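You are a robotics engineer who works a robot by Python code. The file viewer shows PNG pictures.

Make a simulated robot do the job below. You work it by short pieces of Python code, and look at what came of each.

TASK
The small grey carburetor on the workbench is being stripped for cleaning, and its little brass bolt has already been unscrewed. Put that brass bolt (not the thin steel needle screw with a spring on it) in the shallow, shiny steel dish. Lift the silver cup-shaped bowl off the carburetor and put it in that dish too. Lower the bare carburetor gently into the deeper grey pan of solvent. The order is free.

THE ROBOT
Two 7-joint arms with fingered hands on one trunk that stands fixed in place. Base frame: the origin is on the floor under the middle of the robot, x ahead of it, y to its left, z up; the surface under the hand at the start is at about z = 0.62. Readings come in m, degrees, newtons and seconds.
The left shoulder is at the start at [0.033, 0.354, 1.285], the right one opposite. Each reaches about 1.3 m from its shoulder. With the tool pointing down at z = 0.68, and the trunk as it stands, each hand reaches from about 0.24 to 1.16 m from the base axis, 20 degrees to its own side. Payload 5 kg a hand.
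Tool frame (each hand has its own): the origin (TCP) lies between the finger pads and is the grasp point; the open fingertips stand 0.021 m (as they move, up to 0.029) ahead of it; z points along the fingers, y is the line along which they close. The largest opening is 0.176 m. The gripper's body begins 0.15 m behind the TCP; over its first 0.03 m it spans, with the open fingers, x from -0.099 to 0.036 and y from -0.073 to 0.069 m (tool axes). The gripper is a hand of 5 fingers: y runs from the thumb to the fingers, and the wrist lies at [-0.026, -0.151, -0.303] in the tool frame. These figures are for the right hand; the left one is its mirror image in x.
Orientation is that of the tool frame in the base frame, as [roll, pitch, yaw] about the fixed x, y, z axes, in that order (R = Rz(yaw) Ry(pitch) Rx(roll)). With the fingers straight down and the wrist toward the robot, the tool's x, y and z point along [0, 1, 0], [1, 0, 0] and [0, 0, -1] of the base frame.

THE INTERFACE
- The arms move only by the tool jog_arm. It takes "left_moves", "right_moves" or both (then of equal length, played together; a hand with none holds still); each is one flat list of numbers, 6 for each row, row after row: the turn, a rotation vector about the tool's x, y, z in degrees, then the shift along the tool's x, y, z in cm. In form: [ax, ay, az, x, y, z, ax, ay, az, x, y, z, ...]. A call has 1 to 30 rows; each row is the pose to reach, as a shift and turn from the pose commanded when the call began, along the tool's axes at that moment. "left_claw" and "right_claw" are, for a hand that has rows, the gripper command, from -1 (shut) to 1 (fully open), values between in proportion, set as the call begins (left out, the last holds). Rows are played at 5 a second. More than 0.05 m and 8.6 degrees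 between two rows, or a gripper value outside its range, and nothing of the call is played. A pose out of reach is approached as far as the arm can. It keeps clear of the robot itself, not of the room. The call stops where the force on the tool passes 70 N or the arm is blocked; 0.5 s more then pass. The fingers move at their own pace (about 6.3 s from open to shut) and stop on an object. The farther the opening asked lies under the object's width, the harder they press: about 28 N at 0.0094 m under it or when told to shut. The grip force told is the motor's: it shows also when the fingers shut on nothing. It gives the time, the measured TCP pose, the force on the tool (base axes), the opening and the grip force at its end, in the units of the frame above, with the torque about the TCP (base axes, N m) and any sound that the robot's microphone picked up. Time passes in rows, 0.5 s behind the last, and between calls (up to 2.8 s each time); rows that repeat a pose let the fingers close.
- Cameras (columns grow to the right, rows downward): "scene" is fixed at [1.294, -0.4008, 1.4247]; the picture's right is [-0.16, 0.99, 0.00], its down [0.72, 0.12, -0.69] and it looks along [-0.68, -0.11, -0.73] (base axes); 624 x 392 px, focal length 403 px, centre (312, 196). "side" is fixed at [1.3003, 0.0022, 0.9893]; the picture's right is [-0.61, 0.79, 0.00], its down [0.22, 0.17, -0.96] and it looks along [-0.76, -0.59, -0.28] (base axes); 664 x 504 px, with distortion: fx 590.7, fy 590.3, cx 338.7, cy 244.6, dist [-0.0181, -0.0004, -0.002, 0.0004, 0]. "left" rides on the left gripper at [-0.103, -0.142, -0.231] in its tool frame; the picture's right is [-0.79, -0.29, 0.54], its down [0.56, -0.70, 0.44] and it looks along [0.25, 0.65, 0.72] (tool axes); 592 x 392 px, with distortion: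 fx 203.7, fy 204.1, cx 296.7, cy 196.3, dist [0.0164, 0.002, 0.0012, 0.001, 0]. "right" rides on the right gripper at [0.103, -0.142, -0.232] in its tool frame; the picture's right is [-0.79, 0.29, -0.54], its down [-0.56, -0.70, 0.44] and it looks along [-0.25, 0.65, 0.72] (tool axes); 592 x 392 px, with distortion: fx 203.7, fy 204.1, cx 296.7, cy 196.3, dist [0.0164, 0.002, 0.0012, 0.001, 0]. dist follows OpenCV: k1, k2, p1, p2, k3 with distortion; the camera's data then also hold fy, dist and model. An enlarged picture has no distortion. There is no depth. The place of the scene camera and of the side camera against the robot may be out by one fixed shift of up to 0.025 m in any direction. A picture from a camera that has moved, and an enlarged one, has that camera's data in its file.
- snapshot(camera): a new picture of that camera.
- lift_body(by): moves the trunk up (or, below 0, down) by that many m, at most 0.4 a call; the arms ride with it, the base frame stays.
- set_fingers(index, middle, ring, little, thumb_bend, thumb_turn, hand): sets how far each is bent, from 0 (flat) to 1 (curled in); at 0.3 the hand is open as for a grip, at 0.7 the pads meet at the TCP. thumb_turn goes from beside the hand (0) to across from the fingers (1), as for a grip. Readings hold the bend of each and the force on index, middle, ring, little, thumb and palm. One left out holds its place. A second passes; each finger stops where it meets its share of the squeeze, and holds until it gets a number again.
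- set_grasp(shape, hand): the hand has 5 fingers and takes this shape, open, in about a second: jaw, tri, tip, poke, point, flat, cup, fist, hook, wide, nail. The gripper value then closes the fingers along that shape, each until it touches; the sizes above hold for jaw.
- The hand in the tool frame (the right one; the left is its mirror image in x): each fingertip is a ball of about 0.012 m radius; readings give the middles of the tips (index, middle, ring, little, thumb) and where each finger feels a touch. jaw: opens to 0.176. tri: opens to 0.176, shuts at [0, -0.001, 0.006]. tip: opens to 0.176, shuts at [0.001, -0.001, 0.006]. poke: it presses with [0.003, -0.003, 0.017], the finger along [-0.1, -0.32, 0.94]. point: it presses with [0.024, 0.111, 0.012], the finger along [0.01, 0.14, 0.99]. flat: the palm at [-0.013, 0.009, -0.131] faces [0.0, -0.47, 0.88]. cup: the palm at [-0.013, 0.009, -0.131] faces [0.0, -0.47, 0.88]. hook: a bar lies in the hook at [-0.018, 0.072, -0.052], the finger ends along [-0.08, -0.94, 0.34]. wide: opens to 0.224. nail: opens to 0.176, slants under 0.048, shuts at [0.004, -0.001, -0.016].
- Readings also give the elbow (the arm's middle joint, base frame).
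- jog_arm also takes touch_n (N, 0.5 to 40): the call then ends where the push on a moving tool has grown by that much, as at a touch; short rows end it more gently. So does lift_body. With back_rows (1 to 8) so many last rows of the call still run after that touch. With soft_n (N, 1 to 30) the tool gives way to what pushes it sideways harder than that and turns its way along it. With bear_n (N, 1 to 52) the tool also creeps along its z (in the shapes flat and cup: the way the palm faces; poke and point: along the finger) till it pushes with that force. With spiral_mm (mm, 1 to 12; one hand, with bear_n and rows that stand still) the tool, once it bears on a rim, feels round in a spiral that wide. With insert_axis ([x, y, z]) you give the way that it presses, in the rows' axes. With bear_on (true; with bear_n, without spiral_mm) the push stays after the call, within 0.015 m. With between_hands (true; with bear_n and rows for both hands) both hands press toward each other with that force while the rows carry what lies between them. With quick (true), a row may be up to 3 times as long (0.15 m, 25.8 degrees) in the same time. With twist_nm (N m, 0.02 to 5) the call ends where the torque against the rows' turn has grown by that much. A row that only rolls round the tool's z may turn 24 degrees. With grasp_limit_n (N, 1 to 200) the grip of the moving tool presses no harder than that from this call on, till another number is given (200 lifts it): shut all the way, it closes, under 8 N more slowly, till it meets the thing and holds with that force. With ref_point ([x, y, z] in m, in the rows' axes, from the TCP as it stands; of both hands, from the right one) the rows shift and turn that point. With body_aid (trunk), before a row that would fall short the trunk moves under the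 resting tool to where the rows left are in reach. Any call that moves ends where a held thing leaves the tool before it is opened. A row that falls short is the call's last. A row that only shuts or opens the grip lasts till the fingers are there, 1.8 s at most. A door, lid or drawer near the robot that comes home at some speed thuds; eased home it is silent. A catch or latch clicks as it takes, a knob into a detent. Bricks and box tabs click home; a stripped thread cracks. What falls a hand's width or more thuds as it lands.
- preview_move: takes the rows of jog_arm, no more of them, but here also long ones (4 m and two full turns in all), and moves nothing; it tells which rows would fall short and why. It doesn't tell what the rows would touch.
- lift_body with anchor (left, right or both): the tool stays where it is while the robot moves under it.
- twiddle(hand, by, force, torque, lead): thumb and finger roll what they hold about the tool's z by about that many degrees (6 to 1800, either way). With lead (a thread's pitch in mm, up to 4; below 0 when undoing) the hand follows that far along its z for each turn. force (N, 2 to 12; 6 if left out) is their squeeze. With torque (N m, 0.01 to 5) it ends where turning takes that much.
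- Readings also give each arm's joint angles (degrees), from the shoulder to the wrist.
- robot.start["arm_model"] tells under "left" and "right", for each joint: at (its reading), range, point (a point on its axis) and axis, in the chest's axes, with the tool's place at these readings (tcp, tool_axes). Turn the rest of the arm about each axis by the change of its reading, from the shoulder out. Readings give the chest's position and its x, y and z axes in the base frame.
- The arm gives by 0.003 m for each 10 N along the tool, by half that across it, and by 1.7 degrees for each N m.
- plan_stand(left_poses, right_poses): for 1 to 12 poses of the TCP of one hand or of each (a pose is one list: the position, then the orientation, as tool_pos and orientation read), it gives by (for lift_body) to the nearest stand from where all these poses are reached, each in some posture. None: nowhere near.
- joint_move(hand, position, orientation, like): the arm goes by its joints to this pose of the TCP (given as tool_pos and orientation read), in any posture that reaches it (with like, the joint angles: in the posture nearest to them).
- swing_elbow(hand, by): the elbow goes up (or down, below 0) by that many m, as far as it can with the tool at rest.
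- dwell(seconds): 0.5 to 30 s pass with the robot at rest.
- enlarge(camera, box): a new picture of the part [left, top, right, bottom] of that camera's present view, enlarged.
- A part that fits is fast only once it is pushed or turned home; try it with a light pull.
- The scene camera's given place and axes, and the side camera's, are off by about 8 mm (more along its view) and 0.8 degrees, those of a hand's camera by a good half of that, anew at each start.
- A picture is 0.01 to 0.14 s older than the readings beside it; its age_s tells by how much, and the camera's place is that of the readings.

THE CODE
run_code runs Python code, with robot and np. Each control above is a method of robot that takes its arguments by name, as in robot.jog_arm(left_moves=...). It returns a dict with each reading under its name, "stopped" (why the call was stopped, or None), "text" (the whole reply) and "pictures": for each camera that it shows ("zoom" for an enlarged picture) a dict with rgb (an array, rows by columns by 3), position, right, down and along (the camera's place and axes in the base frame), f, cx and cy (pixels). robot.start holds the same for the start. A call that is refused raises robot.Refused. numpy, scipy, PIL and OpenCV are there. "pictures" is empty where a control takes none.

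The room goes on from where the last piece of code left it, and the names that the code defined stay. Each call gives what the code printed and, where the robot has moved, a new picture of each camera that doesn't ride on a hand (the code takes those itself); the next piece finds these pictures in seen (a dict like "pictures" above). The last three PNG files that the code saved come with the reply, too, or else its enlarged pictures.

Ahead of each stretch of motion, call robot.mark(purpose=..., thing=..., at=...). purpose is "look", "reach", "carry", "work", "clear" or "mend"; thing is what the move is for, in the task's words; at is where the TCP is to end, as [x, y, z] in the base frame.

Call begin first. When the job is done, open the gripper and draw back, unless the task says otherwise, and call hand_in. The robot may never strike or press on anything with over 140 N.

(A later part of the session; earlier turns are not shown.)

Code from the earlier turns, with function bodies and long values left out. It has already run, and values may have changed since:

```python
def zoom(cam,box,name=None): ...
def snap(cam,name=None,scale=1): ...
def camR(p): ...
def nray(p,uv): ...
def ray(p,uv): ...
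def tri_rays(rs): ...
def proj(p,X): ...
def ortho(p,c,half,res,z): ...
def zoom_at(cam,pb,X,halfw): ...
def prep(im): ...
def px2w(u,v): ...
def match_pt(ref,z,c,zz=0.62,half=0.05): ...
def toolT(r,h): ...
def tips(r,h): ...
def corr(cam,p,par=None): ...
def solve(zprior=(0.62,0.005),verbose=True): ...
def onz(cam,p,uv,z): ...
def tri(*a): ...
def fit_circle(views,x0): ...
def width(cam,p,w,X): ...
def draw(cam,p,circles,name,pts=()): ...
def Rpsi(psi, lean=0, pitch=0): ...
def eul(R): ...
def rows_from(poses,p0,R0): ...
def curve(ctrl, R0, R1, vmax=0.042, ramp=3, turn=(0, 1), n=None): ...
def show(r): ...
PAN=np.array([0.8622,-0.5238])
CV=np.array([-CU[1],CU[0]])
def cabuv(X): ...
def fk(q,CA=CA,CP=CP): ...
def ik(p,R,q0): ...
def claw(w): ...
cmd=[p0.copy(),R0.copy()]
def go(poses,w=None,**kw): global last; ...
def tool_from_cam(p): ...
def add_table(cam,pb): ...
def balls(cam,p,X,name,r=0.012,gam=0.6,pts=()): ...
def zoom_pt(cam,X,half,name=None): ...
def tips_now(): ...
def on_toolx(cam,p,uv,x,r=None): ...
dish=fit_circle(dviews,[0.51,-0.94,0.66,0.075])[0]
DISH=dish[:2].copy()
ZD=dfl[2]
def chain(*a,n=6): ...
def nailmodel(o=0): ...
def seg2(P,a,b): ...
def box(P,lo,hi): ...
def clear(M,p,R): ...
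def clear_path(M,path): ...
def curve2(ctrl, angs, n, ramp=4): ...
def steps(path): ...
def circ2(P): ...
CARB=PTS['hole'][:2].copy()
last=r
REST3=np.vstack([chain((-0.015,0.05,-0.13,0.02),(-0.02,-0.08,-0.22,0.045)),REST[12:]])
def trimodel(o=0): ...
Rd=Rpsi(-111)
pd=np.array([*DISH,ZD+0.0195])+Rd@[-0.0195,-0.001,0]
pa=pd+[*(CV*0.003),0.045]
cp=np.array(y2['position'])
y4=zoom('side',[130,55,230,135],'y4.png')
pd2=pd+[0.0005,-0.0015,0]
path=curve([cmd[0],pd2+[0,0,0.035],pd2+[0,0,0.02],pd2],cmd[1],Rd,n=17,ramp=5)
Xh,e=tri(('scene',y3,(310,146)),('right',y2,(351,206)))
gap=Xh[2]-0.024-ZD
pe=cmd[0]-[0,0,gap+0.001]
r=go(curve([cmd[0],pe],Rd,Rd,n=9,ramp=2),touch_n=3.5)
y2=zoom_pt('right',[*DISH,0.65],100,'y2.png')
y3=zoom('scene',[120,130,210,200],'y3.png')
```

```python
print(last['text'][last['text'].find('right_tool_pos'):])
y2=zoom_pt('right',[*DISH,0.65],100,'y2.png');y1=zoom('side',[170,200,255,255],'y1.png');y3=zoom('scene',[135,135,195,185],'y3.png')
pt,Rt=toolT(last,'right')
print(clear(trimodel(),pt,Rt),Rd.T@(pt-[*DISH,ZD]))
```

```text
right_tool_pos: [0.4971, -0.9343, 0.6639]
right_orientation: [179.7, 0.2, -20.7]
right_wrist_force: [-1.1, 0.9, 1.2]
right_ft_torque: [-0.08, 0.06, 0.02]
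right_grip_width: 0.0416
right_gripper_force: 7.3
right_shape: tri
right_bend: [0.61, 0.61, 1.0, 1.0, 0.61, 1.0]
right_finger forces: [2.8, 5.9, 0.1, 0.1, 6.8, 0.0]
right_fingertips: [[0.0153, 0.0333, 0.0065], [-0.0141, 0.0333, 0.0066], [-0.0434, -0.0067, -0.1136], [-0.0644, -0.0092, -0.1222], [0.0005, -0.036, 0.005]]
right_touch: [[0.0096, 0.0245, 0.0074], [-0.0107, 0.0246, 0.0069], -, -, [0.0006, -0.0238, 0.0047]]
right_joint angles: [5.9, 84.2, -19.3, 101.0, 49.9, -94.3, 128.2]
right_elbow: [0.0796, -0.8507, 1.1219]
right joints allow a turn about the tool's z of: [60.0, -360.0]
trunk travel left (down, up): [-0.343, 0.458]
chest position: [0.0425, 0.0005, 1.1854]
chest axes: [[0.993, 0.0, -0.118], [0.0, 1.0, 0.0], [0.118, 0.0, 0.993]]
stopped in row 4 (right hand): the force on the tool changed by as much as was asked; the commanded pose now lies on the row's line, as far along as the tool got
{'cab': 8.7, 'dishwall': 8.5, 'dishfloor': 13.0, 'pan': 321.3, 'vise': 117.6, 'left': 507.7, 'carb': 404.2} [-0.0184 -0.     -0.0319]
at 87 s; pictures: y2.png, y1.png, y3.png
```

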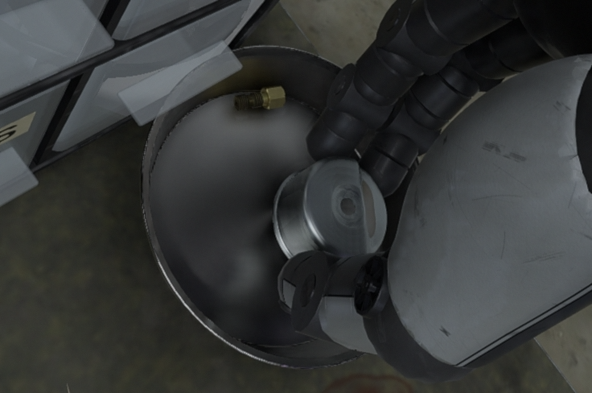

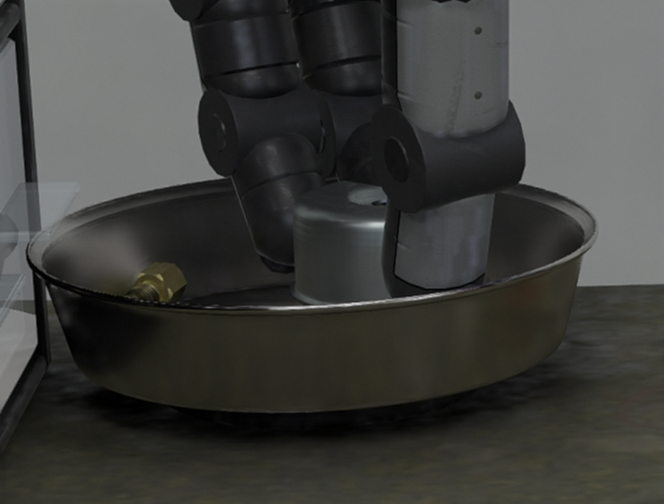

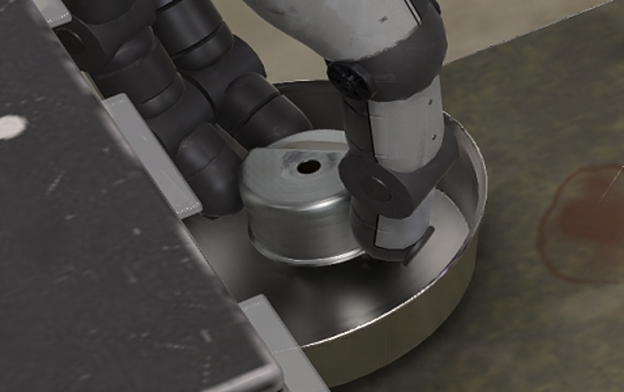

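```python
print([Rd.T@(onz('right',y2,uv,ZD+0.006)-[*DISH,ZD]) for uv in((285,96),(236,102))])
cmd[:]=[np.array([0.4969,-0.9345,0.663]),Rd]
pe=np.array([*DISH,0.6495])+Rd@[0.004,-0.0065,0]
robot.mark(purpose='mend',thing='silver cup-shaped bowl',at=[float(a) for a in pe])
path=curve([cmd[0],[*(0.5*(cmd[0]+pe))[:2],0.667],[*pe[:2],0.666],[*pe[:2],0.659],pe],Rd,Rd,n=13,ramp=3)
r=go(path,touch_n=3);show(r);print(r.get('right_touch'),r['right_ft_torque'],pe)
y2=zoom_pt('right',[*DISH,0.65],100,'y2.png');y1=zoom('side',[170,200,255,255],'y1.png');y3=zoom('scene',[120,130,210,200],'y3.png')
```

```text
[array([ 0.0247,  0.0563, -0.006 ]), array([ 0.0464,  0.0355, -0.006 ])]
stopped stopped in row 12 (right hand): the force on the tool changed by as much as was asked; the commanded pose now lies on the row's line, as far along as the tool got
time 89.9
right_tool_pos [0.523, -0.9336, 0.6562]
right_orientation [179.9, 0.1, -20.7]
right_wrist_force [0.2, 0.9, 1.3]
right_grip_width 0.0413
right_gripper_force 7.1
right_bend [0.6, 0.61, 1.0, 1.0, 0.61, 1.0]
right_finger forces [3.0, 4.3, 0.0, 0.1, 7.8, 0.0]
right_fingertips [[0.0153, 0.0333, 0.0065], [-0.0141, 0.0333, 0.0066], [-0.0434, -0.0067, -0.1136], [-0.0644, -0.0092, -0.1222], [0.0002, -0.0347, 0.0047]]
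right_joint angles [11.5, 78.2, -19.9, 97.6, 45.2, -97.8, 123.9]
right_elbow [0.0931, -0.8418, 1.0748]
[[0.0087, 0.0242, 0.0075], [-0.0115, 0.0249, 0.0068], None, None, [0.002, -0.0252, 0.0079]] [0.04, -0.01, 0.03] [ 0.5203 -0.9363  0.6495]
at 90 s; pictures: scene, side, y2.png, y1.png, y3.png
```

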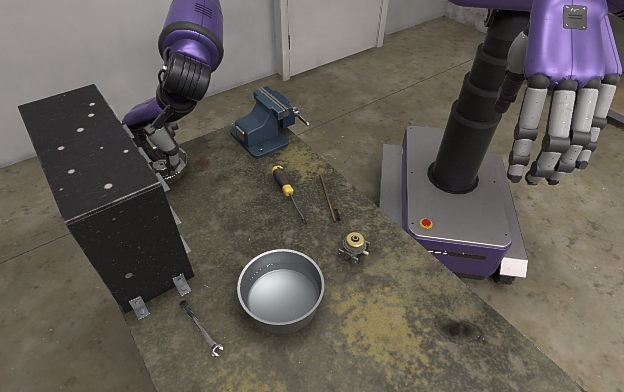

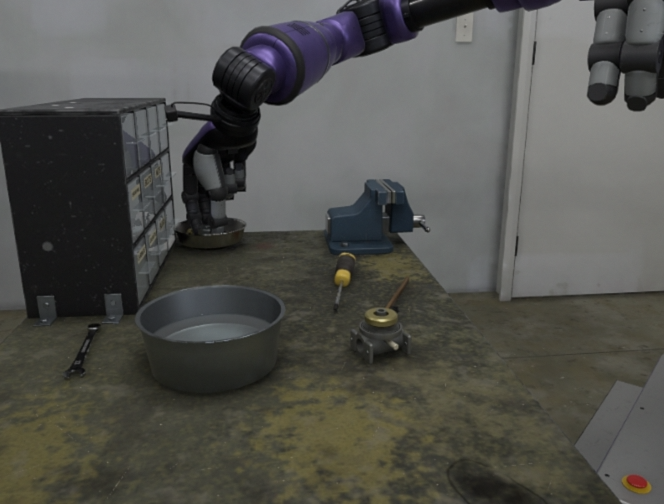

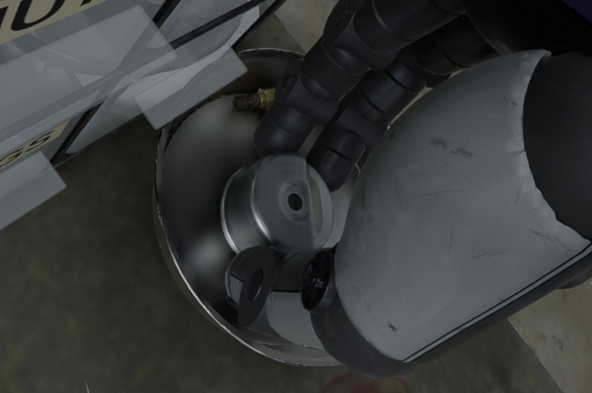

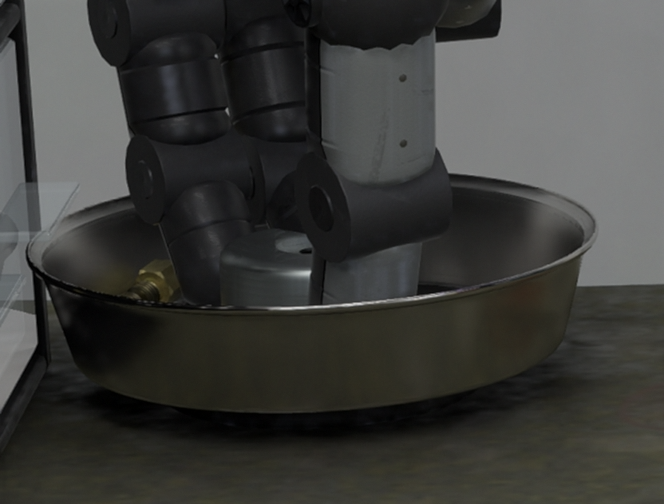

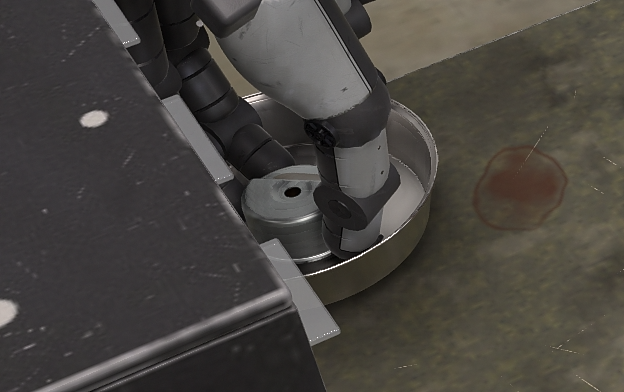

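```python
Xh,e=tri(('scene',y3,(292,191.5)),('right',y2,(295,202)),('side',y1,(308,250)));print('bowl hole',Xh,e,'rim gap',Xh[2]-0.024-ZD,Rd.T@(Xh-[*DISH,ZD]))
print(tri(('scene',y3,(292,191.5)),('side',y1,(308,250))))
print(tips_now(),tool_from_cam(y2)[0])
y4=zoom('scene',[145,155,180,183]);
draw('scene',y4,[(Xh[0],Xh[1],ZD+0.001,0.0272),(Xh[0],Xh[1],ZD+0.006,0.0272),dish],'d1.png')
balls('scene',y4,tips(last,'right')[[4]],'b1.png',r=0.0135)
```

```text
bowl hole [ 0.5223 -0.9344  0.6606] [1.  0.7 0.4] rim gap 0.004635186921578938 [ 0.0052 -0.009  -0.0286]
(array([ 0.521 , -0.9352,  0.6601]), array([0.6, 0.6]))
[[ 0.523 -0.972  0.649]
 [ 0.495 -0.962  0.649]
 [ 0.482 -0.914  0.77 ]
 [ 0.463 -0.904  0.779]
 [ 0.533 -0.904  0.651]] [ 0.5231 -0.9329  0.6553]
at 90 s; pictures: scene, side, d1.png, b1.png
```

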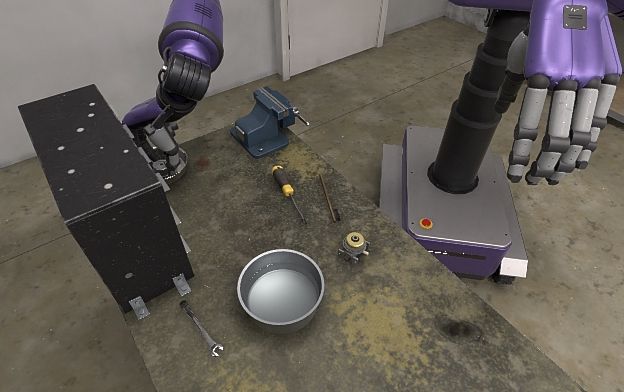

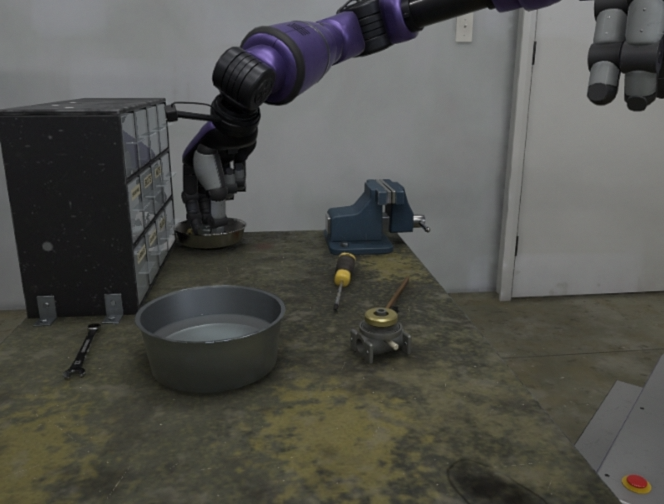

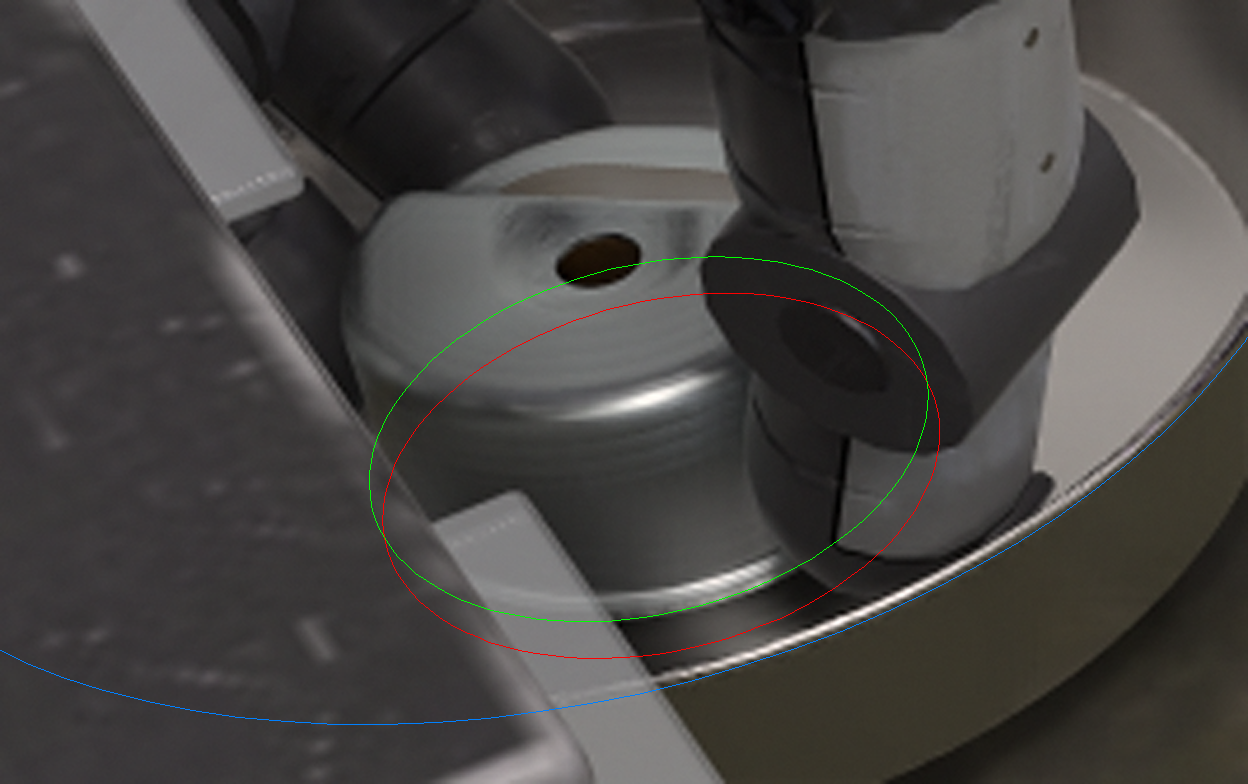

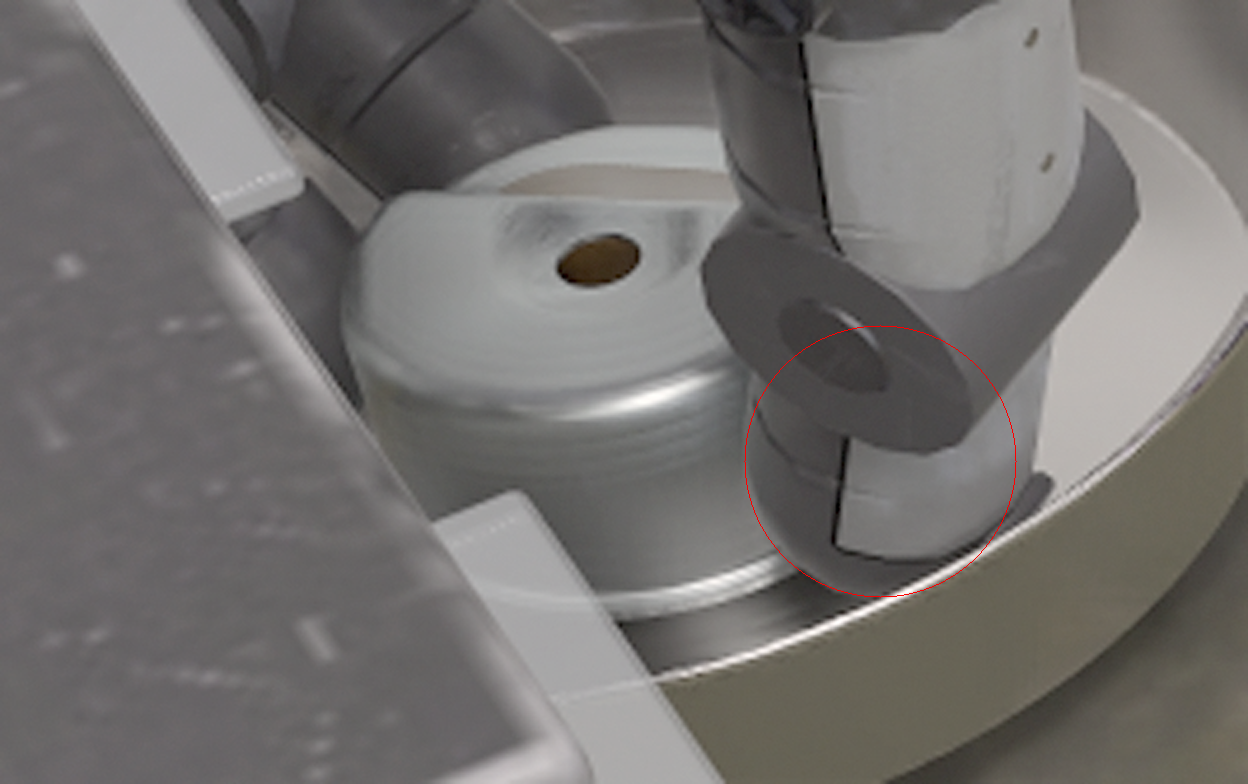

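```python
cmd[:]=[np.array([0.5222,-0.9342,0.655]),Rd]
robot.mark(purpose='clear',thing='silver cup-shaped bowl',at=[0.515,-0.925,0.73])
r=go([(cmd[0]+Rd@[0,0.001*a,-0.0005*a],Rd) for a in(0.3,0.6,1,1)],w=0.052);show(r);print(r.get('right_touch'),[l for l in r['text'].split('\n') if 'sound' in l])
y2=zoom_pt('right',[*DISH,0.65],100,'y2.png')
c1=zoom('scene',[325,215,385,275],'c1.png');c2=zoom('side',[340,285,424,375],'c2.png')
```

```text
stopped None
time 92.1
right_tool_pos [0.5204, -0.9382, 0.6552]
right_orientation [179.9, 0.1, -20.7]
right_wrist_force [0.7, 0.5, 0.1]
right_grip_width 0.0507
right_gripper_force 0.0
right_bend [0.59, 0.58, 1.0, 1.0, 0.59, 1.0]
right_finger forces [0.1, 1.0, 0.0, 0.1, 0.2, 0.0]
right_fingertips [[0.014, 0.0371, 0.0067], [-0.0149, 0.0385, 0.0072], [-0.0439, -0.0079, -0.1145], [-0.0659, -0.009, -0.1231], [0.0001, -0.0394, 0.005]]
right_joint angles [11.2, 78.5, -19.8, 97.5, 45.4, -97.5, 123.9]
right_elbow [0.0928, -0.8396, 1.0755]
[None, [-0.0173, 0.0747, -0.0051], None, None, None] []
at 92 s; pictures: scene, side, y2.png, c1.png, c2.png
```

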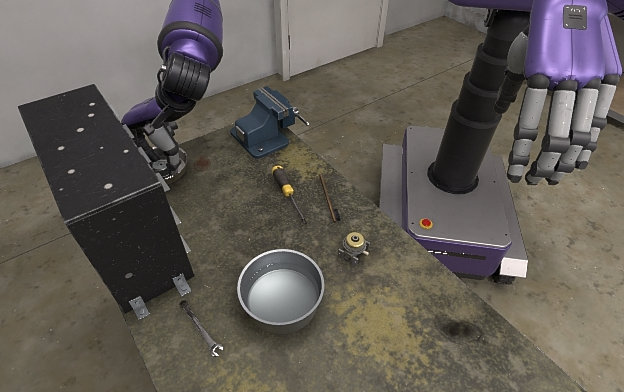

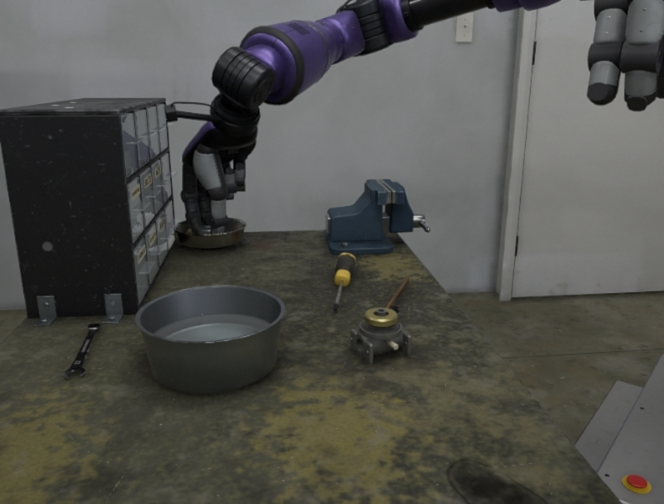

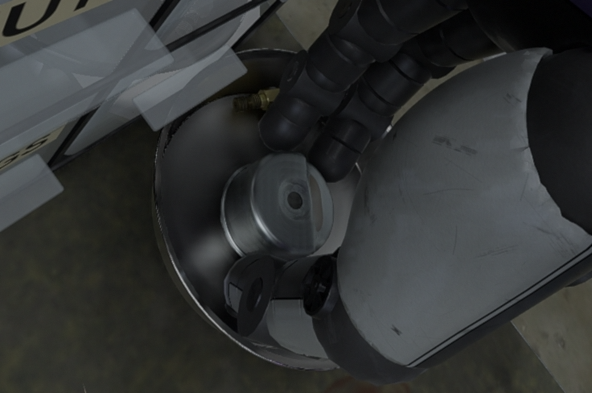

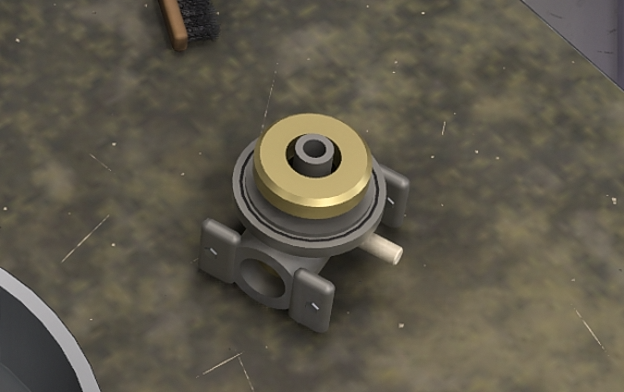

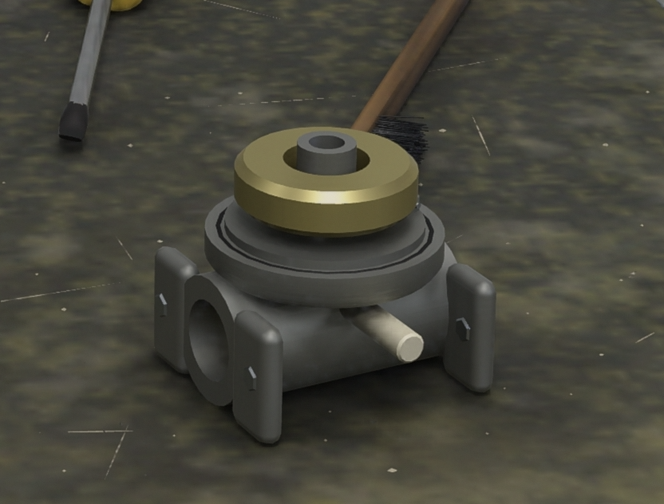

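```python
def trimodel(o=0):
    return np.vstack([chain((0.0153,0.0333+o,0.0065,0.0125),(0.0153,0.044+o*.85,-0.018,0.014),(0.017,0.056+o*.55,-0.061,0.018),(0.018,0.05,-0.135,0.022)),chain((-0.0141,0.0333+o,0.0065,0.0125),(-0.0145,0.058+o*.85,-0.010,0.0145),(-0.015,0.071+o*.55,-0.054,0.018),(-0.015,0.05,-0.135,0.022)),chain((0,-0.035-o,0.0048,0.0135),(0,-0.053-o*.85,-0.03,0.016),(0,-0.068-o*.55,-0.089,0.022),(0.01,-0.06,-0.17,0.03)),REST3[:-6],chain((0.02,-0.12,-0.26,0.02),(0.103,-0.142,-0.24,0.022))])
print(tri(('scene',c1,(314,149)),('side',c2,(327,142))))
print('flange top',fit_circle([('side',c2,[(205,228),(445,234),(326,279),(260,269),(400,268)]),('scene',c1,[(233,180),(386,186),(310,248),(260,228)])],[*CARB,0.658,0.027]))
Rg=Rpsi(65);ph=np.array([*CARB,0.72])
up=cmd[0]+[0,0.001,0.042]
path0=[(cmd[0]+[0,0.001*min(1,d/0.005),d],Rd) for d in(0.002,0.007,0.015,0.025,0.035)]+[(cmd[0]+[*(CV*0.003+[0,0.001]),0.045],Rd)]
r=go(path0);print(r['stopped'],r['right_finger forces'],r['right_wrist_force'])
y3=zoom('scene',[120,130,210,200],'y3.png')
path=curve2([cmd[0],cmd[0]+[-0.015,0.02,0.05],[0.53,-0.74,0.775],[0.64,-0.50,0.78],[ph[0]-0.003,ph[1]-0.01,0.765],ph],[(0,-111,0,0),(0.1,-104,0,0),(0.5,-21,0,0),(0.9,57,0,0),(1,65,0,0)],30,ramp=3)
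print(steps(path),clear_path(trimodel(0.017),path))
print(robot.preview_move(right_moves=rows_from(path,*cmd))['text'])
```

```text
(array([ 0.7069, -0.3813,  0.679 ]), array([0.1, 0.1]))
flange top (array([ 0.707 , -0.3811,  0.6581,  0.0273]), np.float64(1.6007768615893194))
None [0.1, 0.0, 0.0, 0.1, 0.0, 0.0] [-0.2, -0.1, 0.8]
(np.float64(0.024044001475793917), np.float64(9.056065067011122)) {'cab': 9.9, 'dishwall': 25.8, 'dishfloor': 53.1, 'pan': 101.6, 'vise': 15.3, 'left': 136.0, 'carb': 17.9}
every row is in reach
right fingertips at the last pose, as now bent (base frame): [[0.708, -0.342, 0.713], [0.736, -0.354, 0.713], [0.74, -0.413, 0.817], [0.758, -0.423, 0.829], [0.689, -0.419, 0.714]]
at 94 s; pictures: scene, side, y3.png
```

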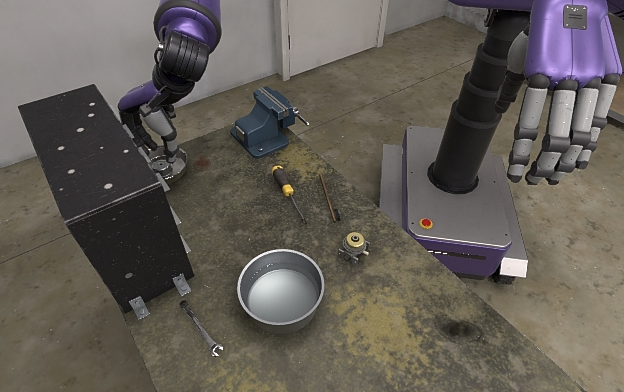

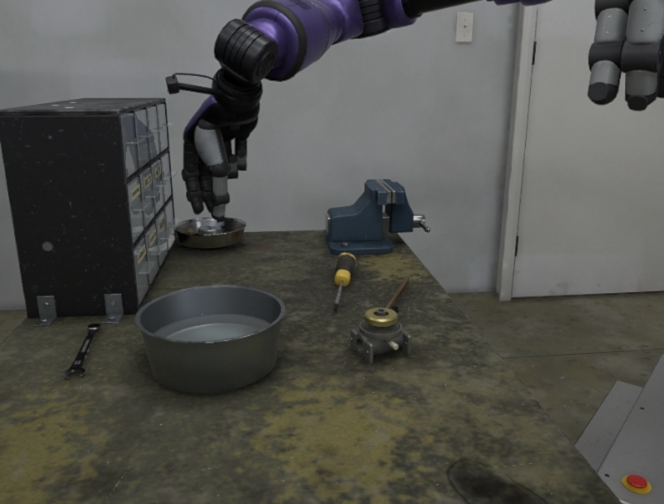

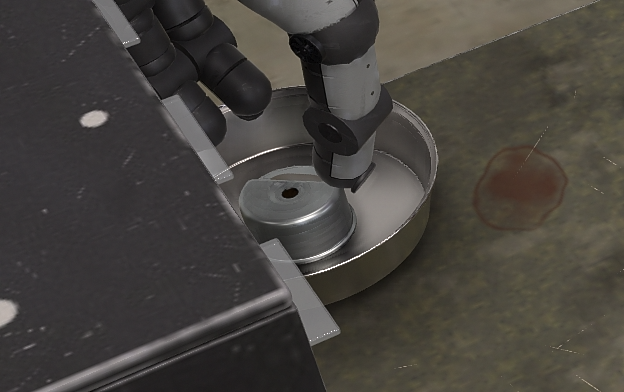

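```python
path=curve2([cmd[0],cmd[0]+[-0.03,0.04,0.045],[0.535,-0.75,0.775],[0.655,-0.52,0.78],[ph[0]-0.003,ph[1]-0.01,0.765],ph],[(0,-111,0,0),(0.08,-102,0,0),(0.5,-23,0,0),(0.92,56,0,0),(1,65,0,0)],30,ramp=3)
print(steps(path),clear_path(trimodel(0.017),path),[clear(trimodel(0.017),*a)['cab'] for a in path[:10]])
assert steps(path)[1]<8.6
robot.mark(purpose='reach',thing='bare carburetor',at=[float(CARB[0]),float(CARB[1]),0.661])
r=go(path,w=0.074);show(r);print(ph)
y1=zoom_pt('side',[*CARB,0.70],100);y2=zoom_pt('right',[*CARB,0.68],70)
T=tips(r,'right')[[0,1,4]];print(T,tool_from_cam(y2)[0])
balls('side',y1,T,'b1.png',pts=[[*CARB,0.679]]);balls('right',y2,T,'b2.png',pts=[[*CARB,0.679]])
y3=zoom_pt('left',[*CARB,0.70],60);balls('left',y3,T,'b3.png',pts=[[*CARB,0.679]])
```

```text
(np.float64(0.023913219097403925), np.float64(7.6365468290781)) {'cab': 10.5, 'dishwall': 24.7, 'dishfloor': 52.2, 'pan': 90.0, 'vise': 22.7, 'left': 136.1, 'carb': 17.9} [10.5, 16.1, 26.7, 36.8, 46.4, 55.3, 63.5, 71.4, 78.0, 82.0]
stopped None
time 100.9
right_tool_pos [0.7046, -0.3828, 0.7197]
right_orientation [-179.9, 0.0, 155.0]
right_wrist_force [0.3, 0.0, -0.4]
right_grip_width 0.0712
right_gripper_force 0.2
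right_bend [0.53, 0.53, 0.95, 0.96, 0.54, 1.0]
right_finger forces [0.1, 0.0, 0.0, 0.0, 0.0, 0.1]
right_fingertips [[0.0152, 0.0487, 0.0071], [-0.0154, 0.0506, 0.0072], [-0.0444, -0.0121, -0.097], [-0.0638, -0.0141, -0.1076], [0.0, -0.0494, 0.0058]]
right_joint angles [-60.2, 123.9, 39.1, 104.4, 129.4, -26.3, -50.5]
right_elbow [0.331, -0.7544, 1.2764]
[ 0.7067 -0.3812  0.72  ]
[[ 0.7114 -0.3323  0.7125]
 [ 0.7399 -0.3435  0.7124]
 [ 0.6837 -0.4276  0.714 ]] [ 0.7043 -0.3835  0.7183]
at 101 s; pictures: scene, side, b1.png, b2.png, b3.png
```

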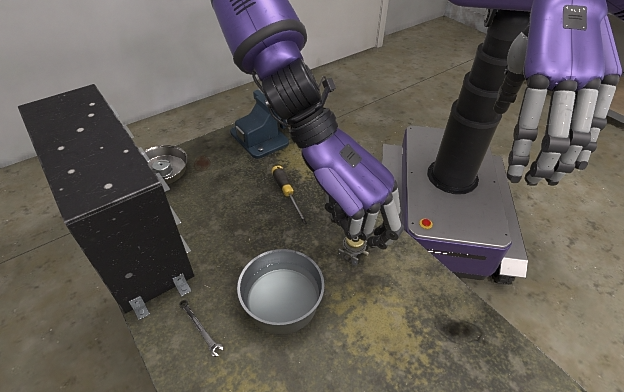

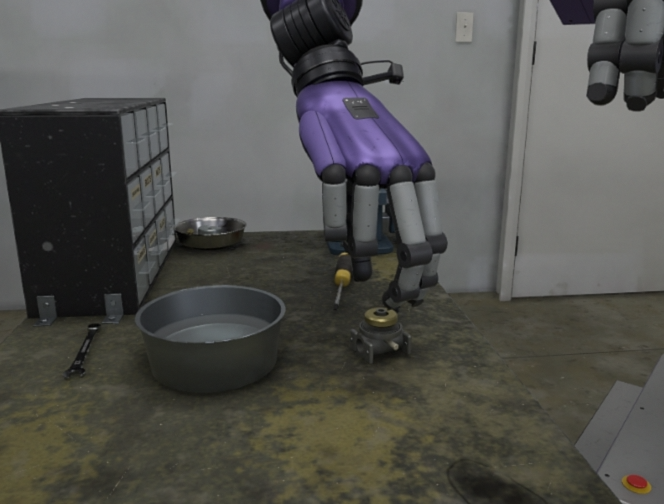

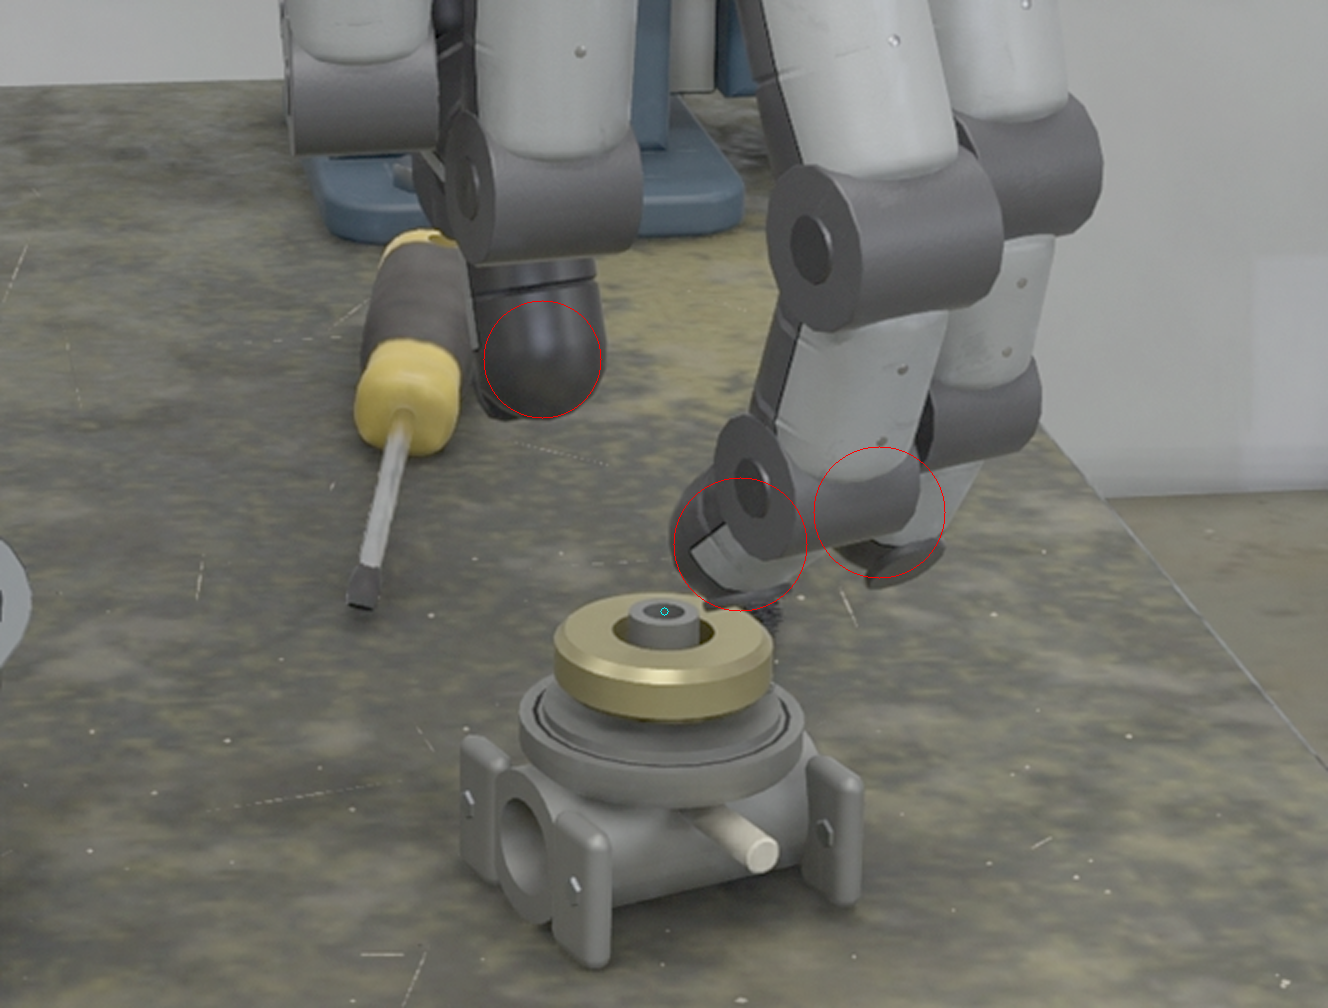

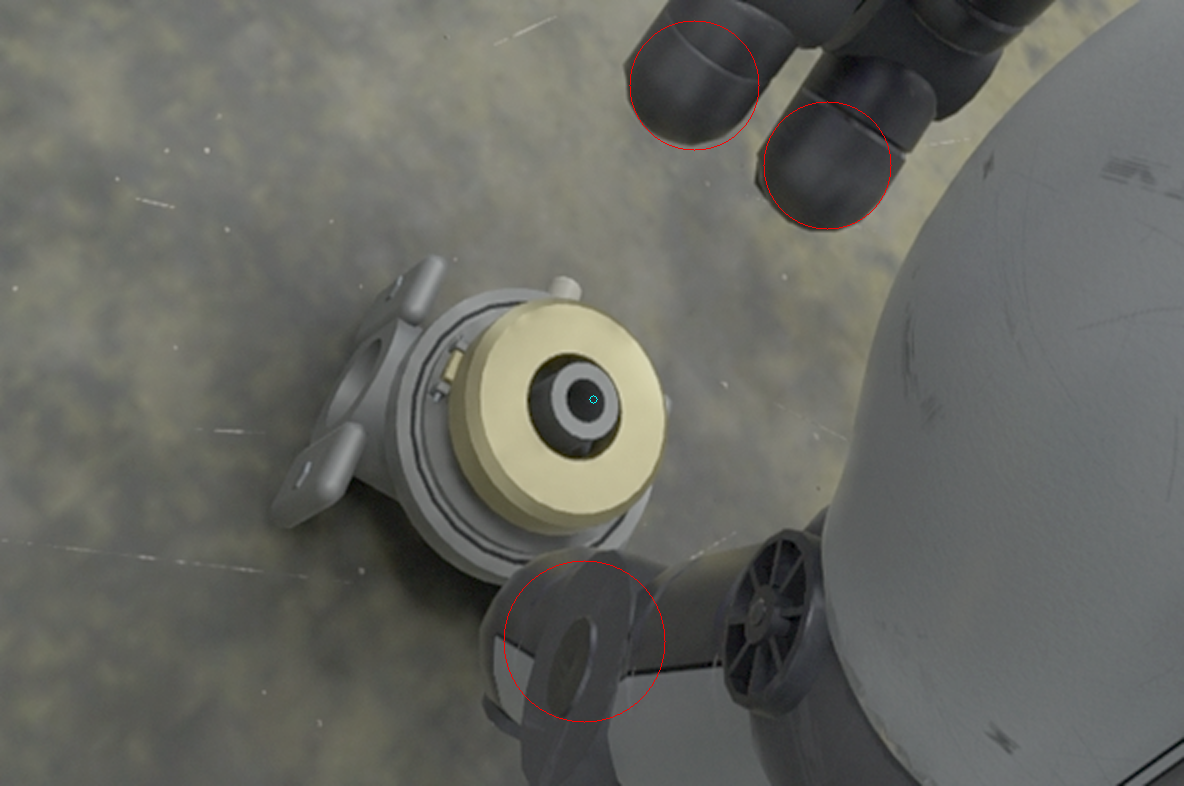

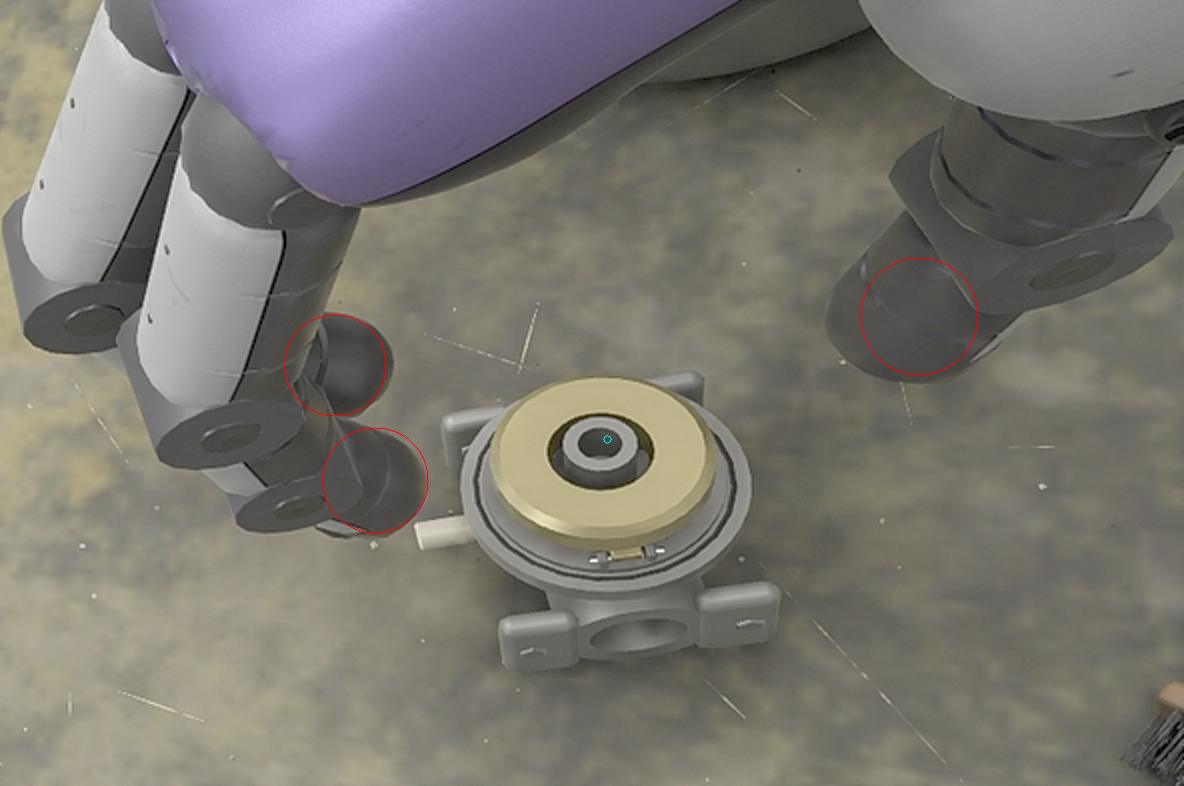

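```python
CARB=np.array([0.7069,-0.3812])
cmd[0]=np.array([0.7045,-0.3830,0.7192])
pg=np.array([*CARB,0.6605])+Rg@[0,-0.001,0]
path=curve([cmd[0],pg+[0,0,0.035],pg],cmd[1],Rg,n=12,ramp=2)
test=path+[(pg+[0,0,0.1],Rg),(np.array([0.78,-0.45,0.765]),Rpsi(40)),(np.array([*PAN,0.76]),Rpsi(15)),(np.array([*PAN,0.655]),Rpsi(15))]
print(robot.preview_move(right_moves=rows_from(test,*cmd))['text'])
robot.mark(purpose='reach',thing='bare carburetor',at=[float(a) for a in pg])
r=go(path,touch_n=4);show(r);print(pg)
y1=zoom_pt('side',[*CARB,0.665],70);y2=zoom_pt('right',[*CARB,0.66],65)
T=tips(r,'right')[[0,1,4]];print(T,(T-[*CARB,0.6545])@Rg,tool_from_cam(y2)[0])
balls('side',y1,T,'b1.png',pts=[[*CARB,0.679]]);balls('right',y2,T,'b2.png',pts=[[*CARB,0.679]])
y3=zoom_pt('left',[*CARB,0.67],45);balls('left',y3,T,'b3.png',pts=[[*CARB,0.679]])
```

```text
every row is in reach
right fingertips at the last pose, as now bent (base frame): [[0.907, -0.497, 0.649], [0.915, -0.526, 0.649], [0.863, -0.57, 0.753], [0.866, -0.589, 0.764], [0.815, -0.537, 0.65]]
stopped None
time 104.1
right_tool_pos [0.7071, -0.381, 0.6621]
right_orientation [180.0, 0.0, 155.0]
right_wrist_force [0.0, 0.5, 0.4]
right_grip_width 0.0712
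right_gripper_force 0.2
right_bend [0.53, 0.53, 0.95, 0.96, 0.54, 1.0]
right_finger forces [0.0, 0.0, 0.0, 0.0, 0.1, 0.0]
right_fingertips [[0.0152, 0.0487, 0.0071], [-0.0154, 0.0506, 0.0072], [-0.0444, -0.0121, -0.097], [-0.0638, -0.0141, -0.1076], [0.0, -0.0494, 0.0058]]
right_joint angles [-64.2, 127.6, 35.8, 101.4, 138.4, -20.5, -60.3]
right_elbow [0.3573, -0.7368, 1.2643]
[ 0.7065 -0.3821  0.6605]
[[ 0.7139 -0.3304  0.655 ]
 [ 0.7424 -0.3416  0.6549]
 [ 0.6862 -0.4258  0.6563]] [[ 0.0151  0.049  -0.0005]
 [-0.0155  0.0509 -0.0004]
 [-0.0001 -0.0491 -0.0018]] [ 0.7089 -0.3835  0.6618]
at 104 s; pictures: scene, side, b1.png, b2.png, b3.png
```

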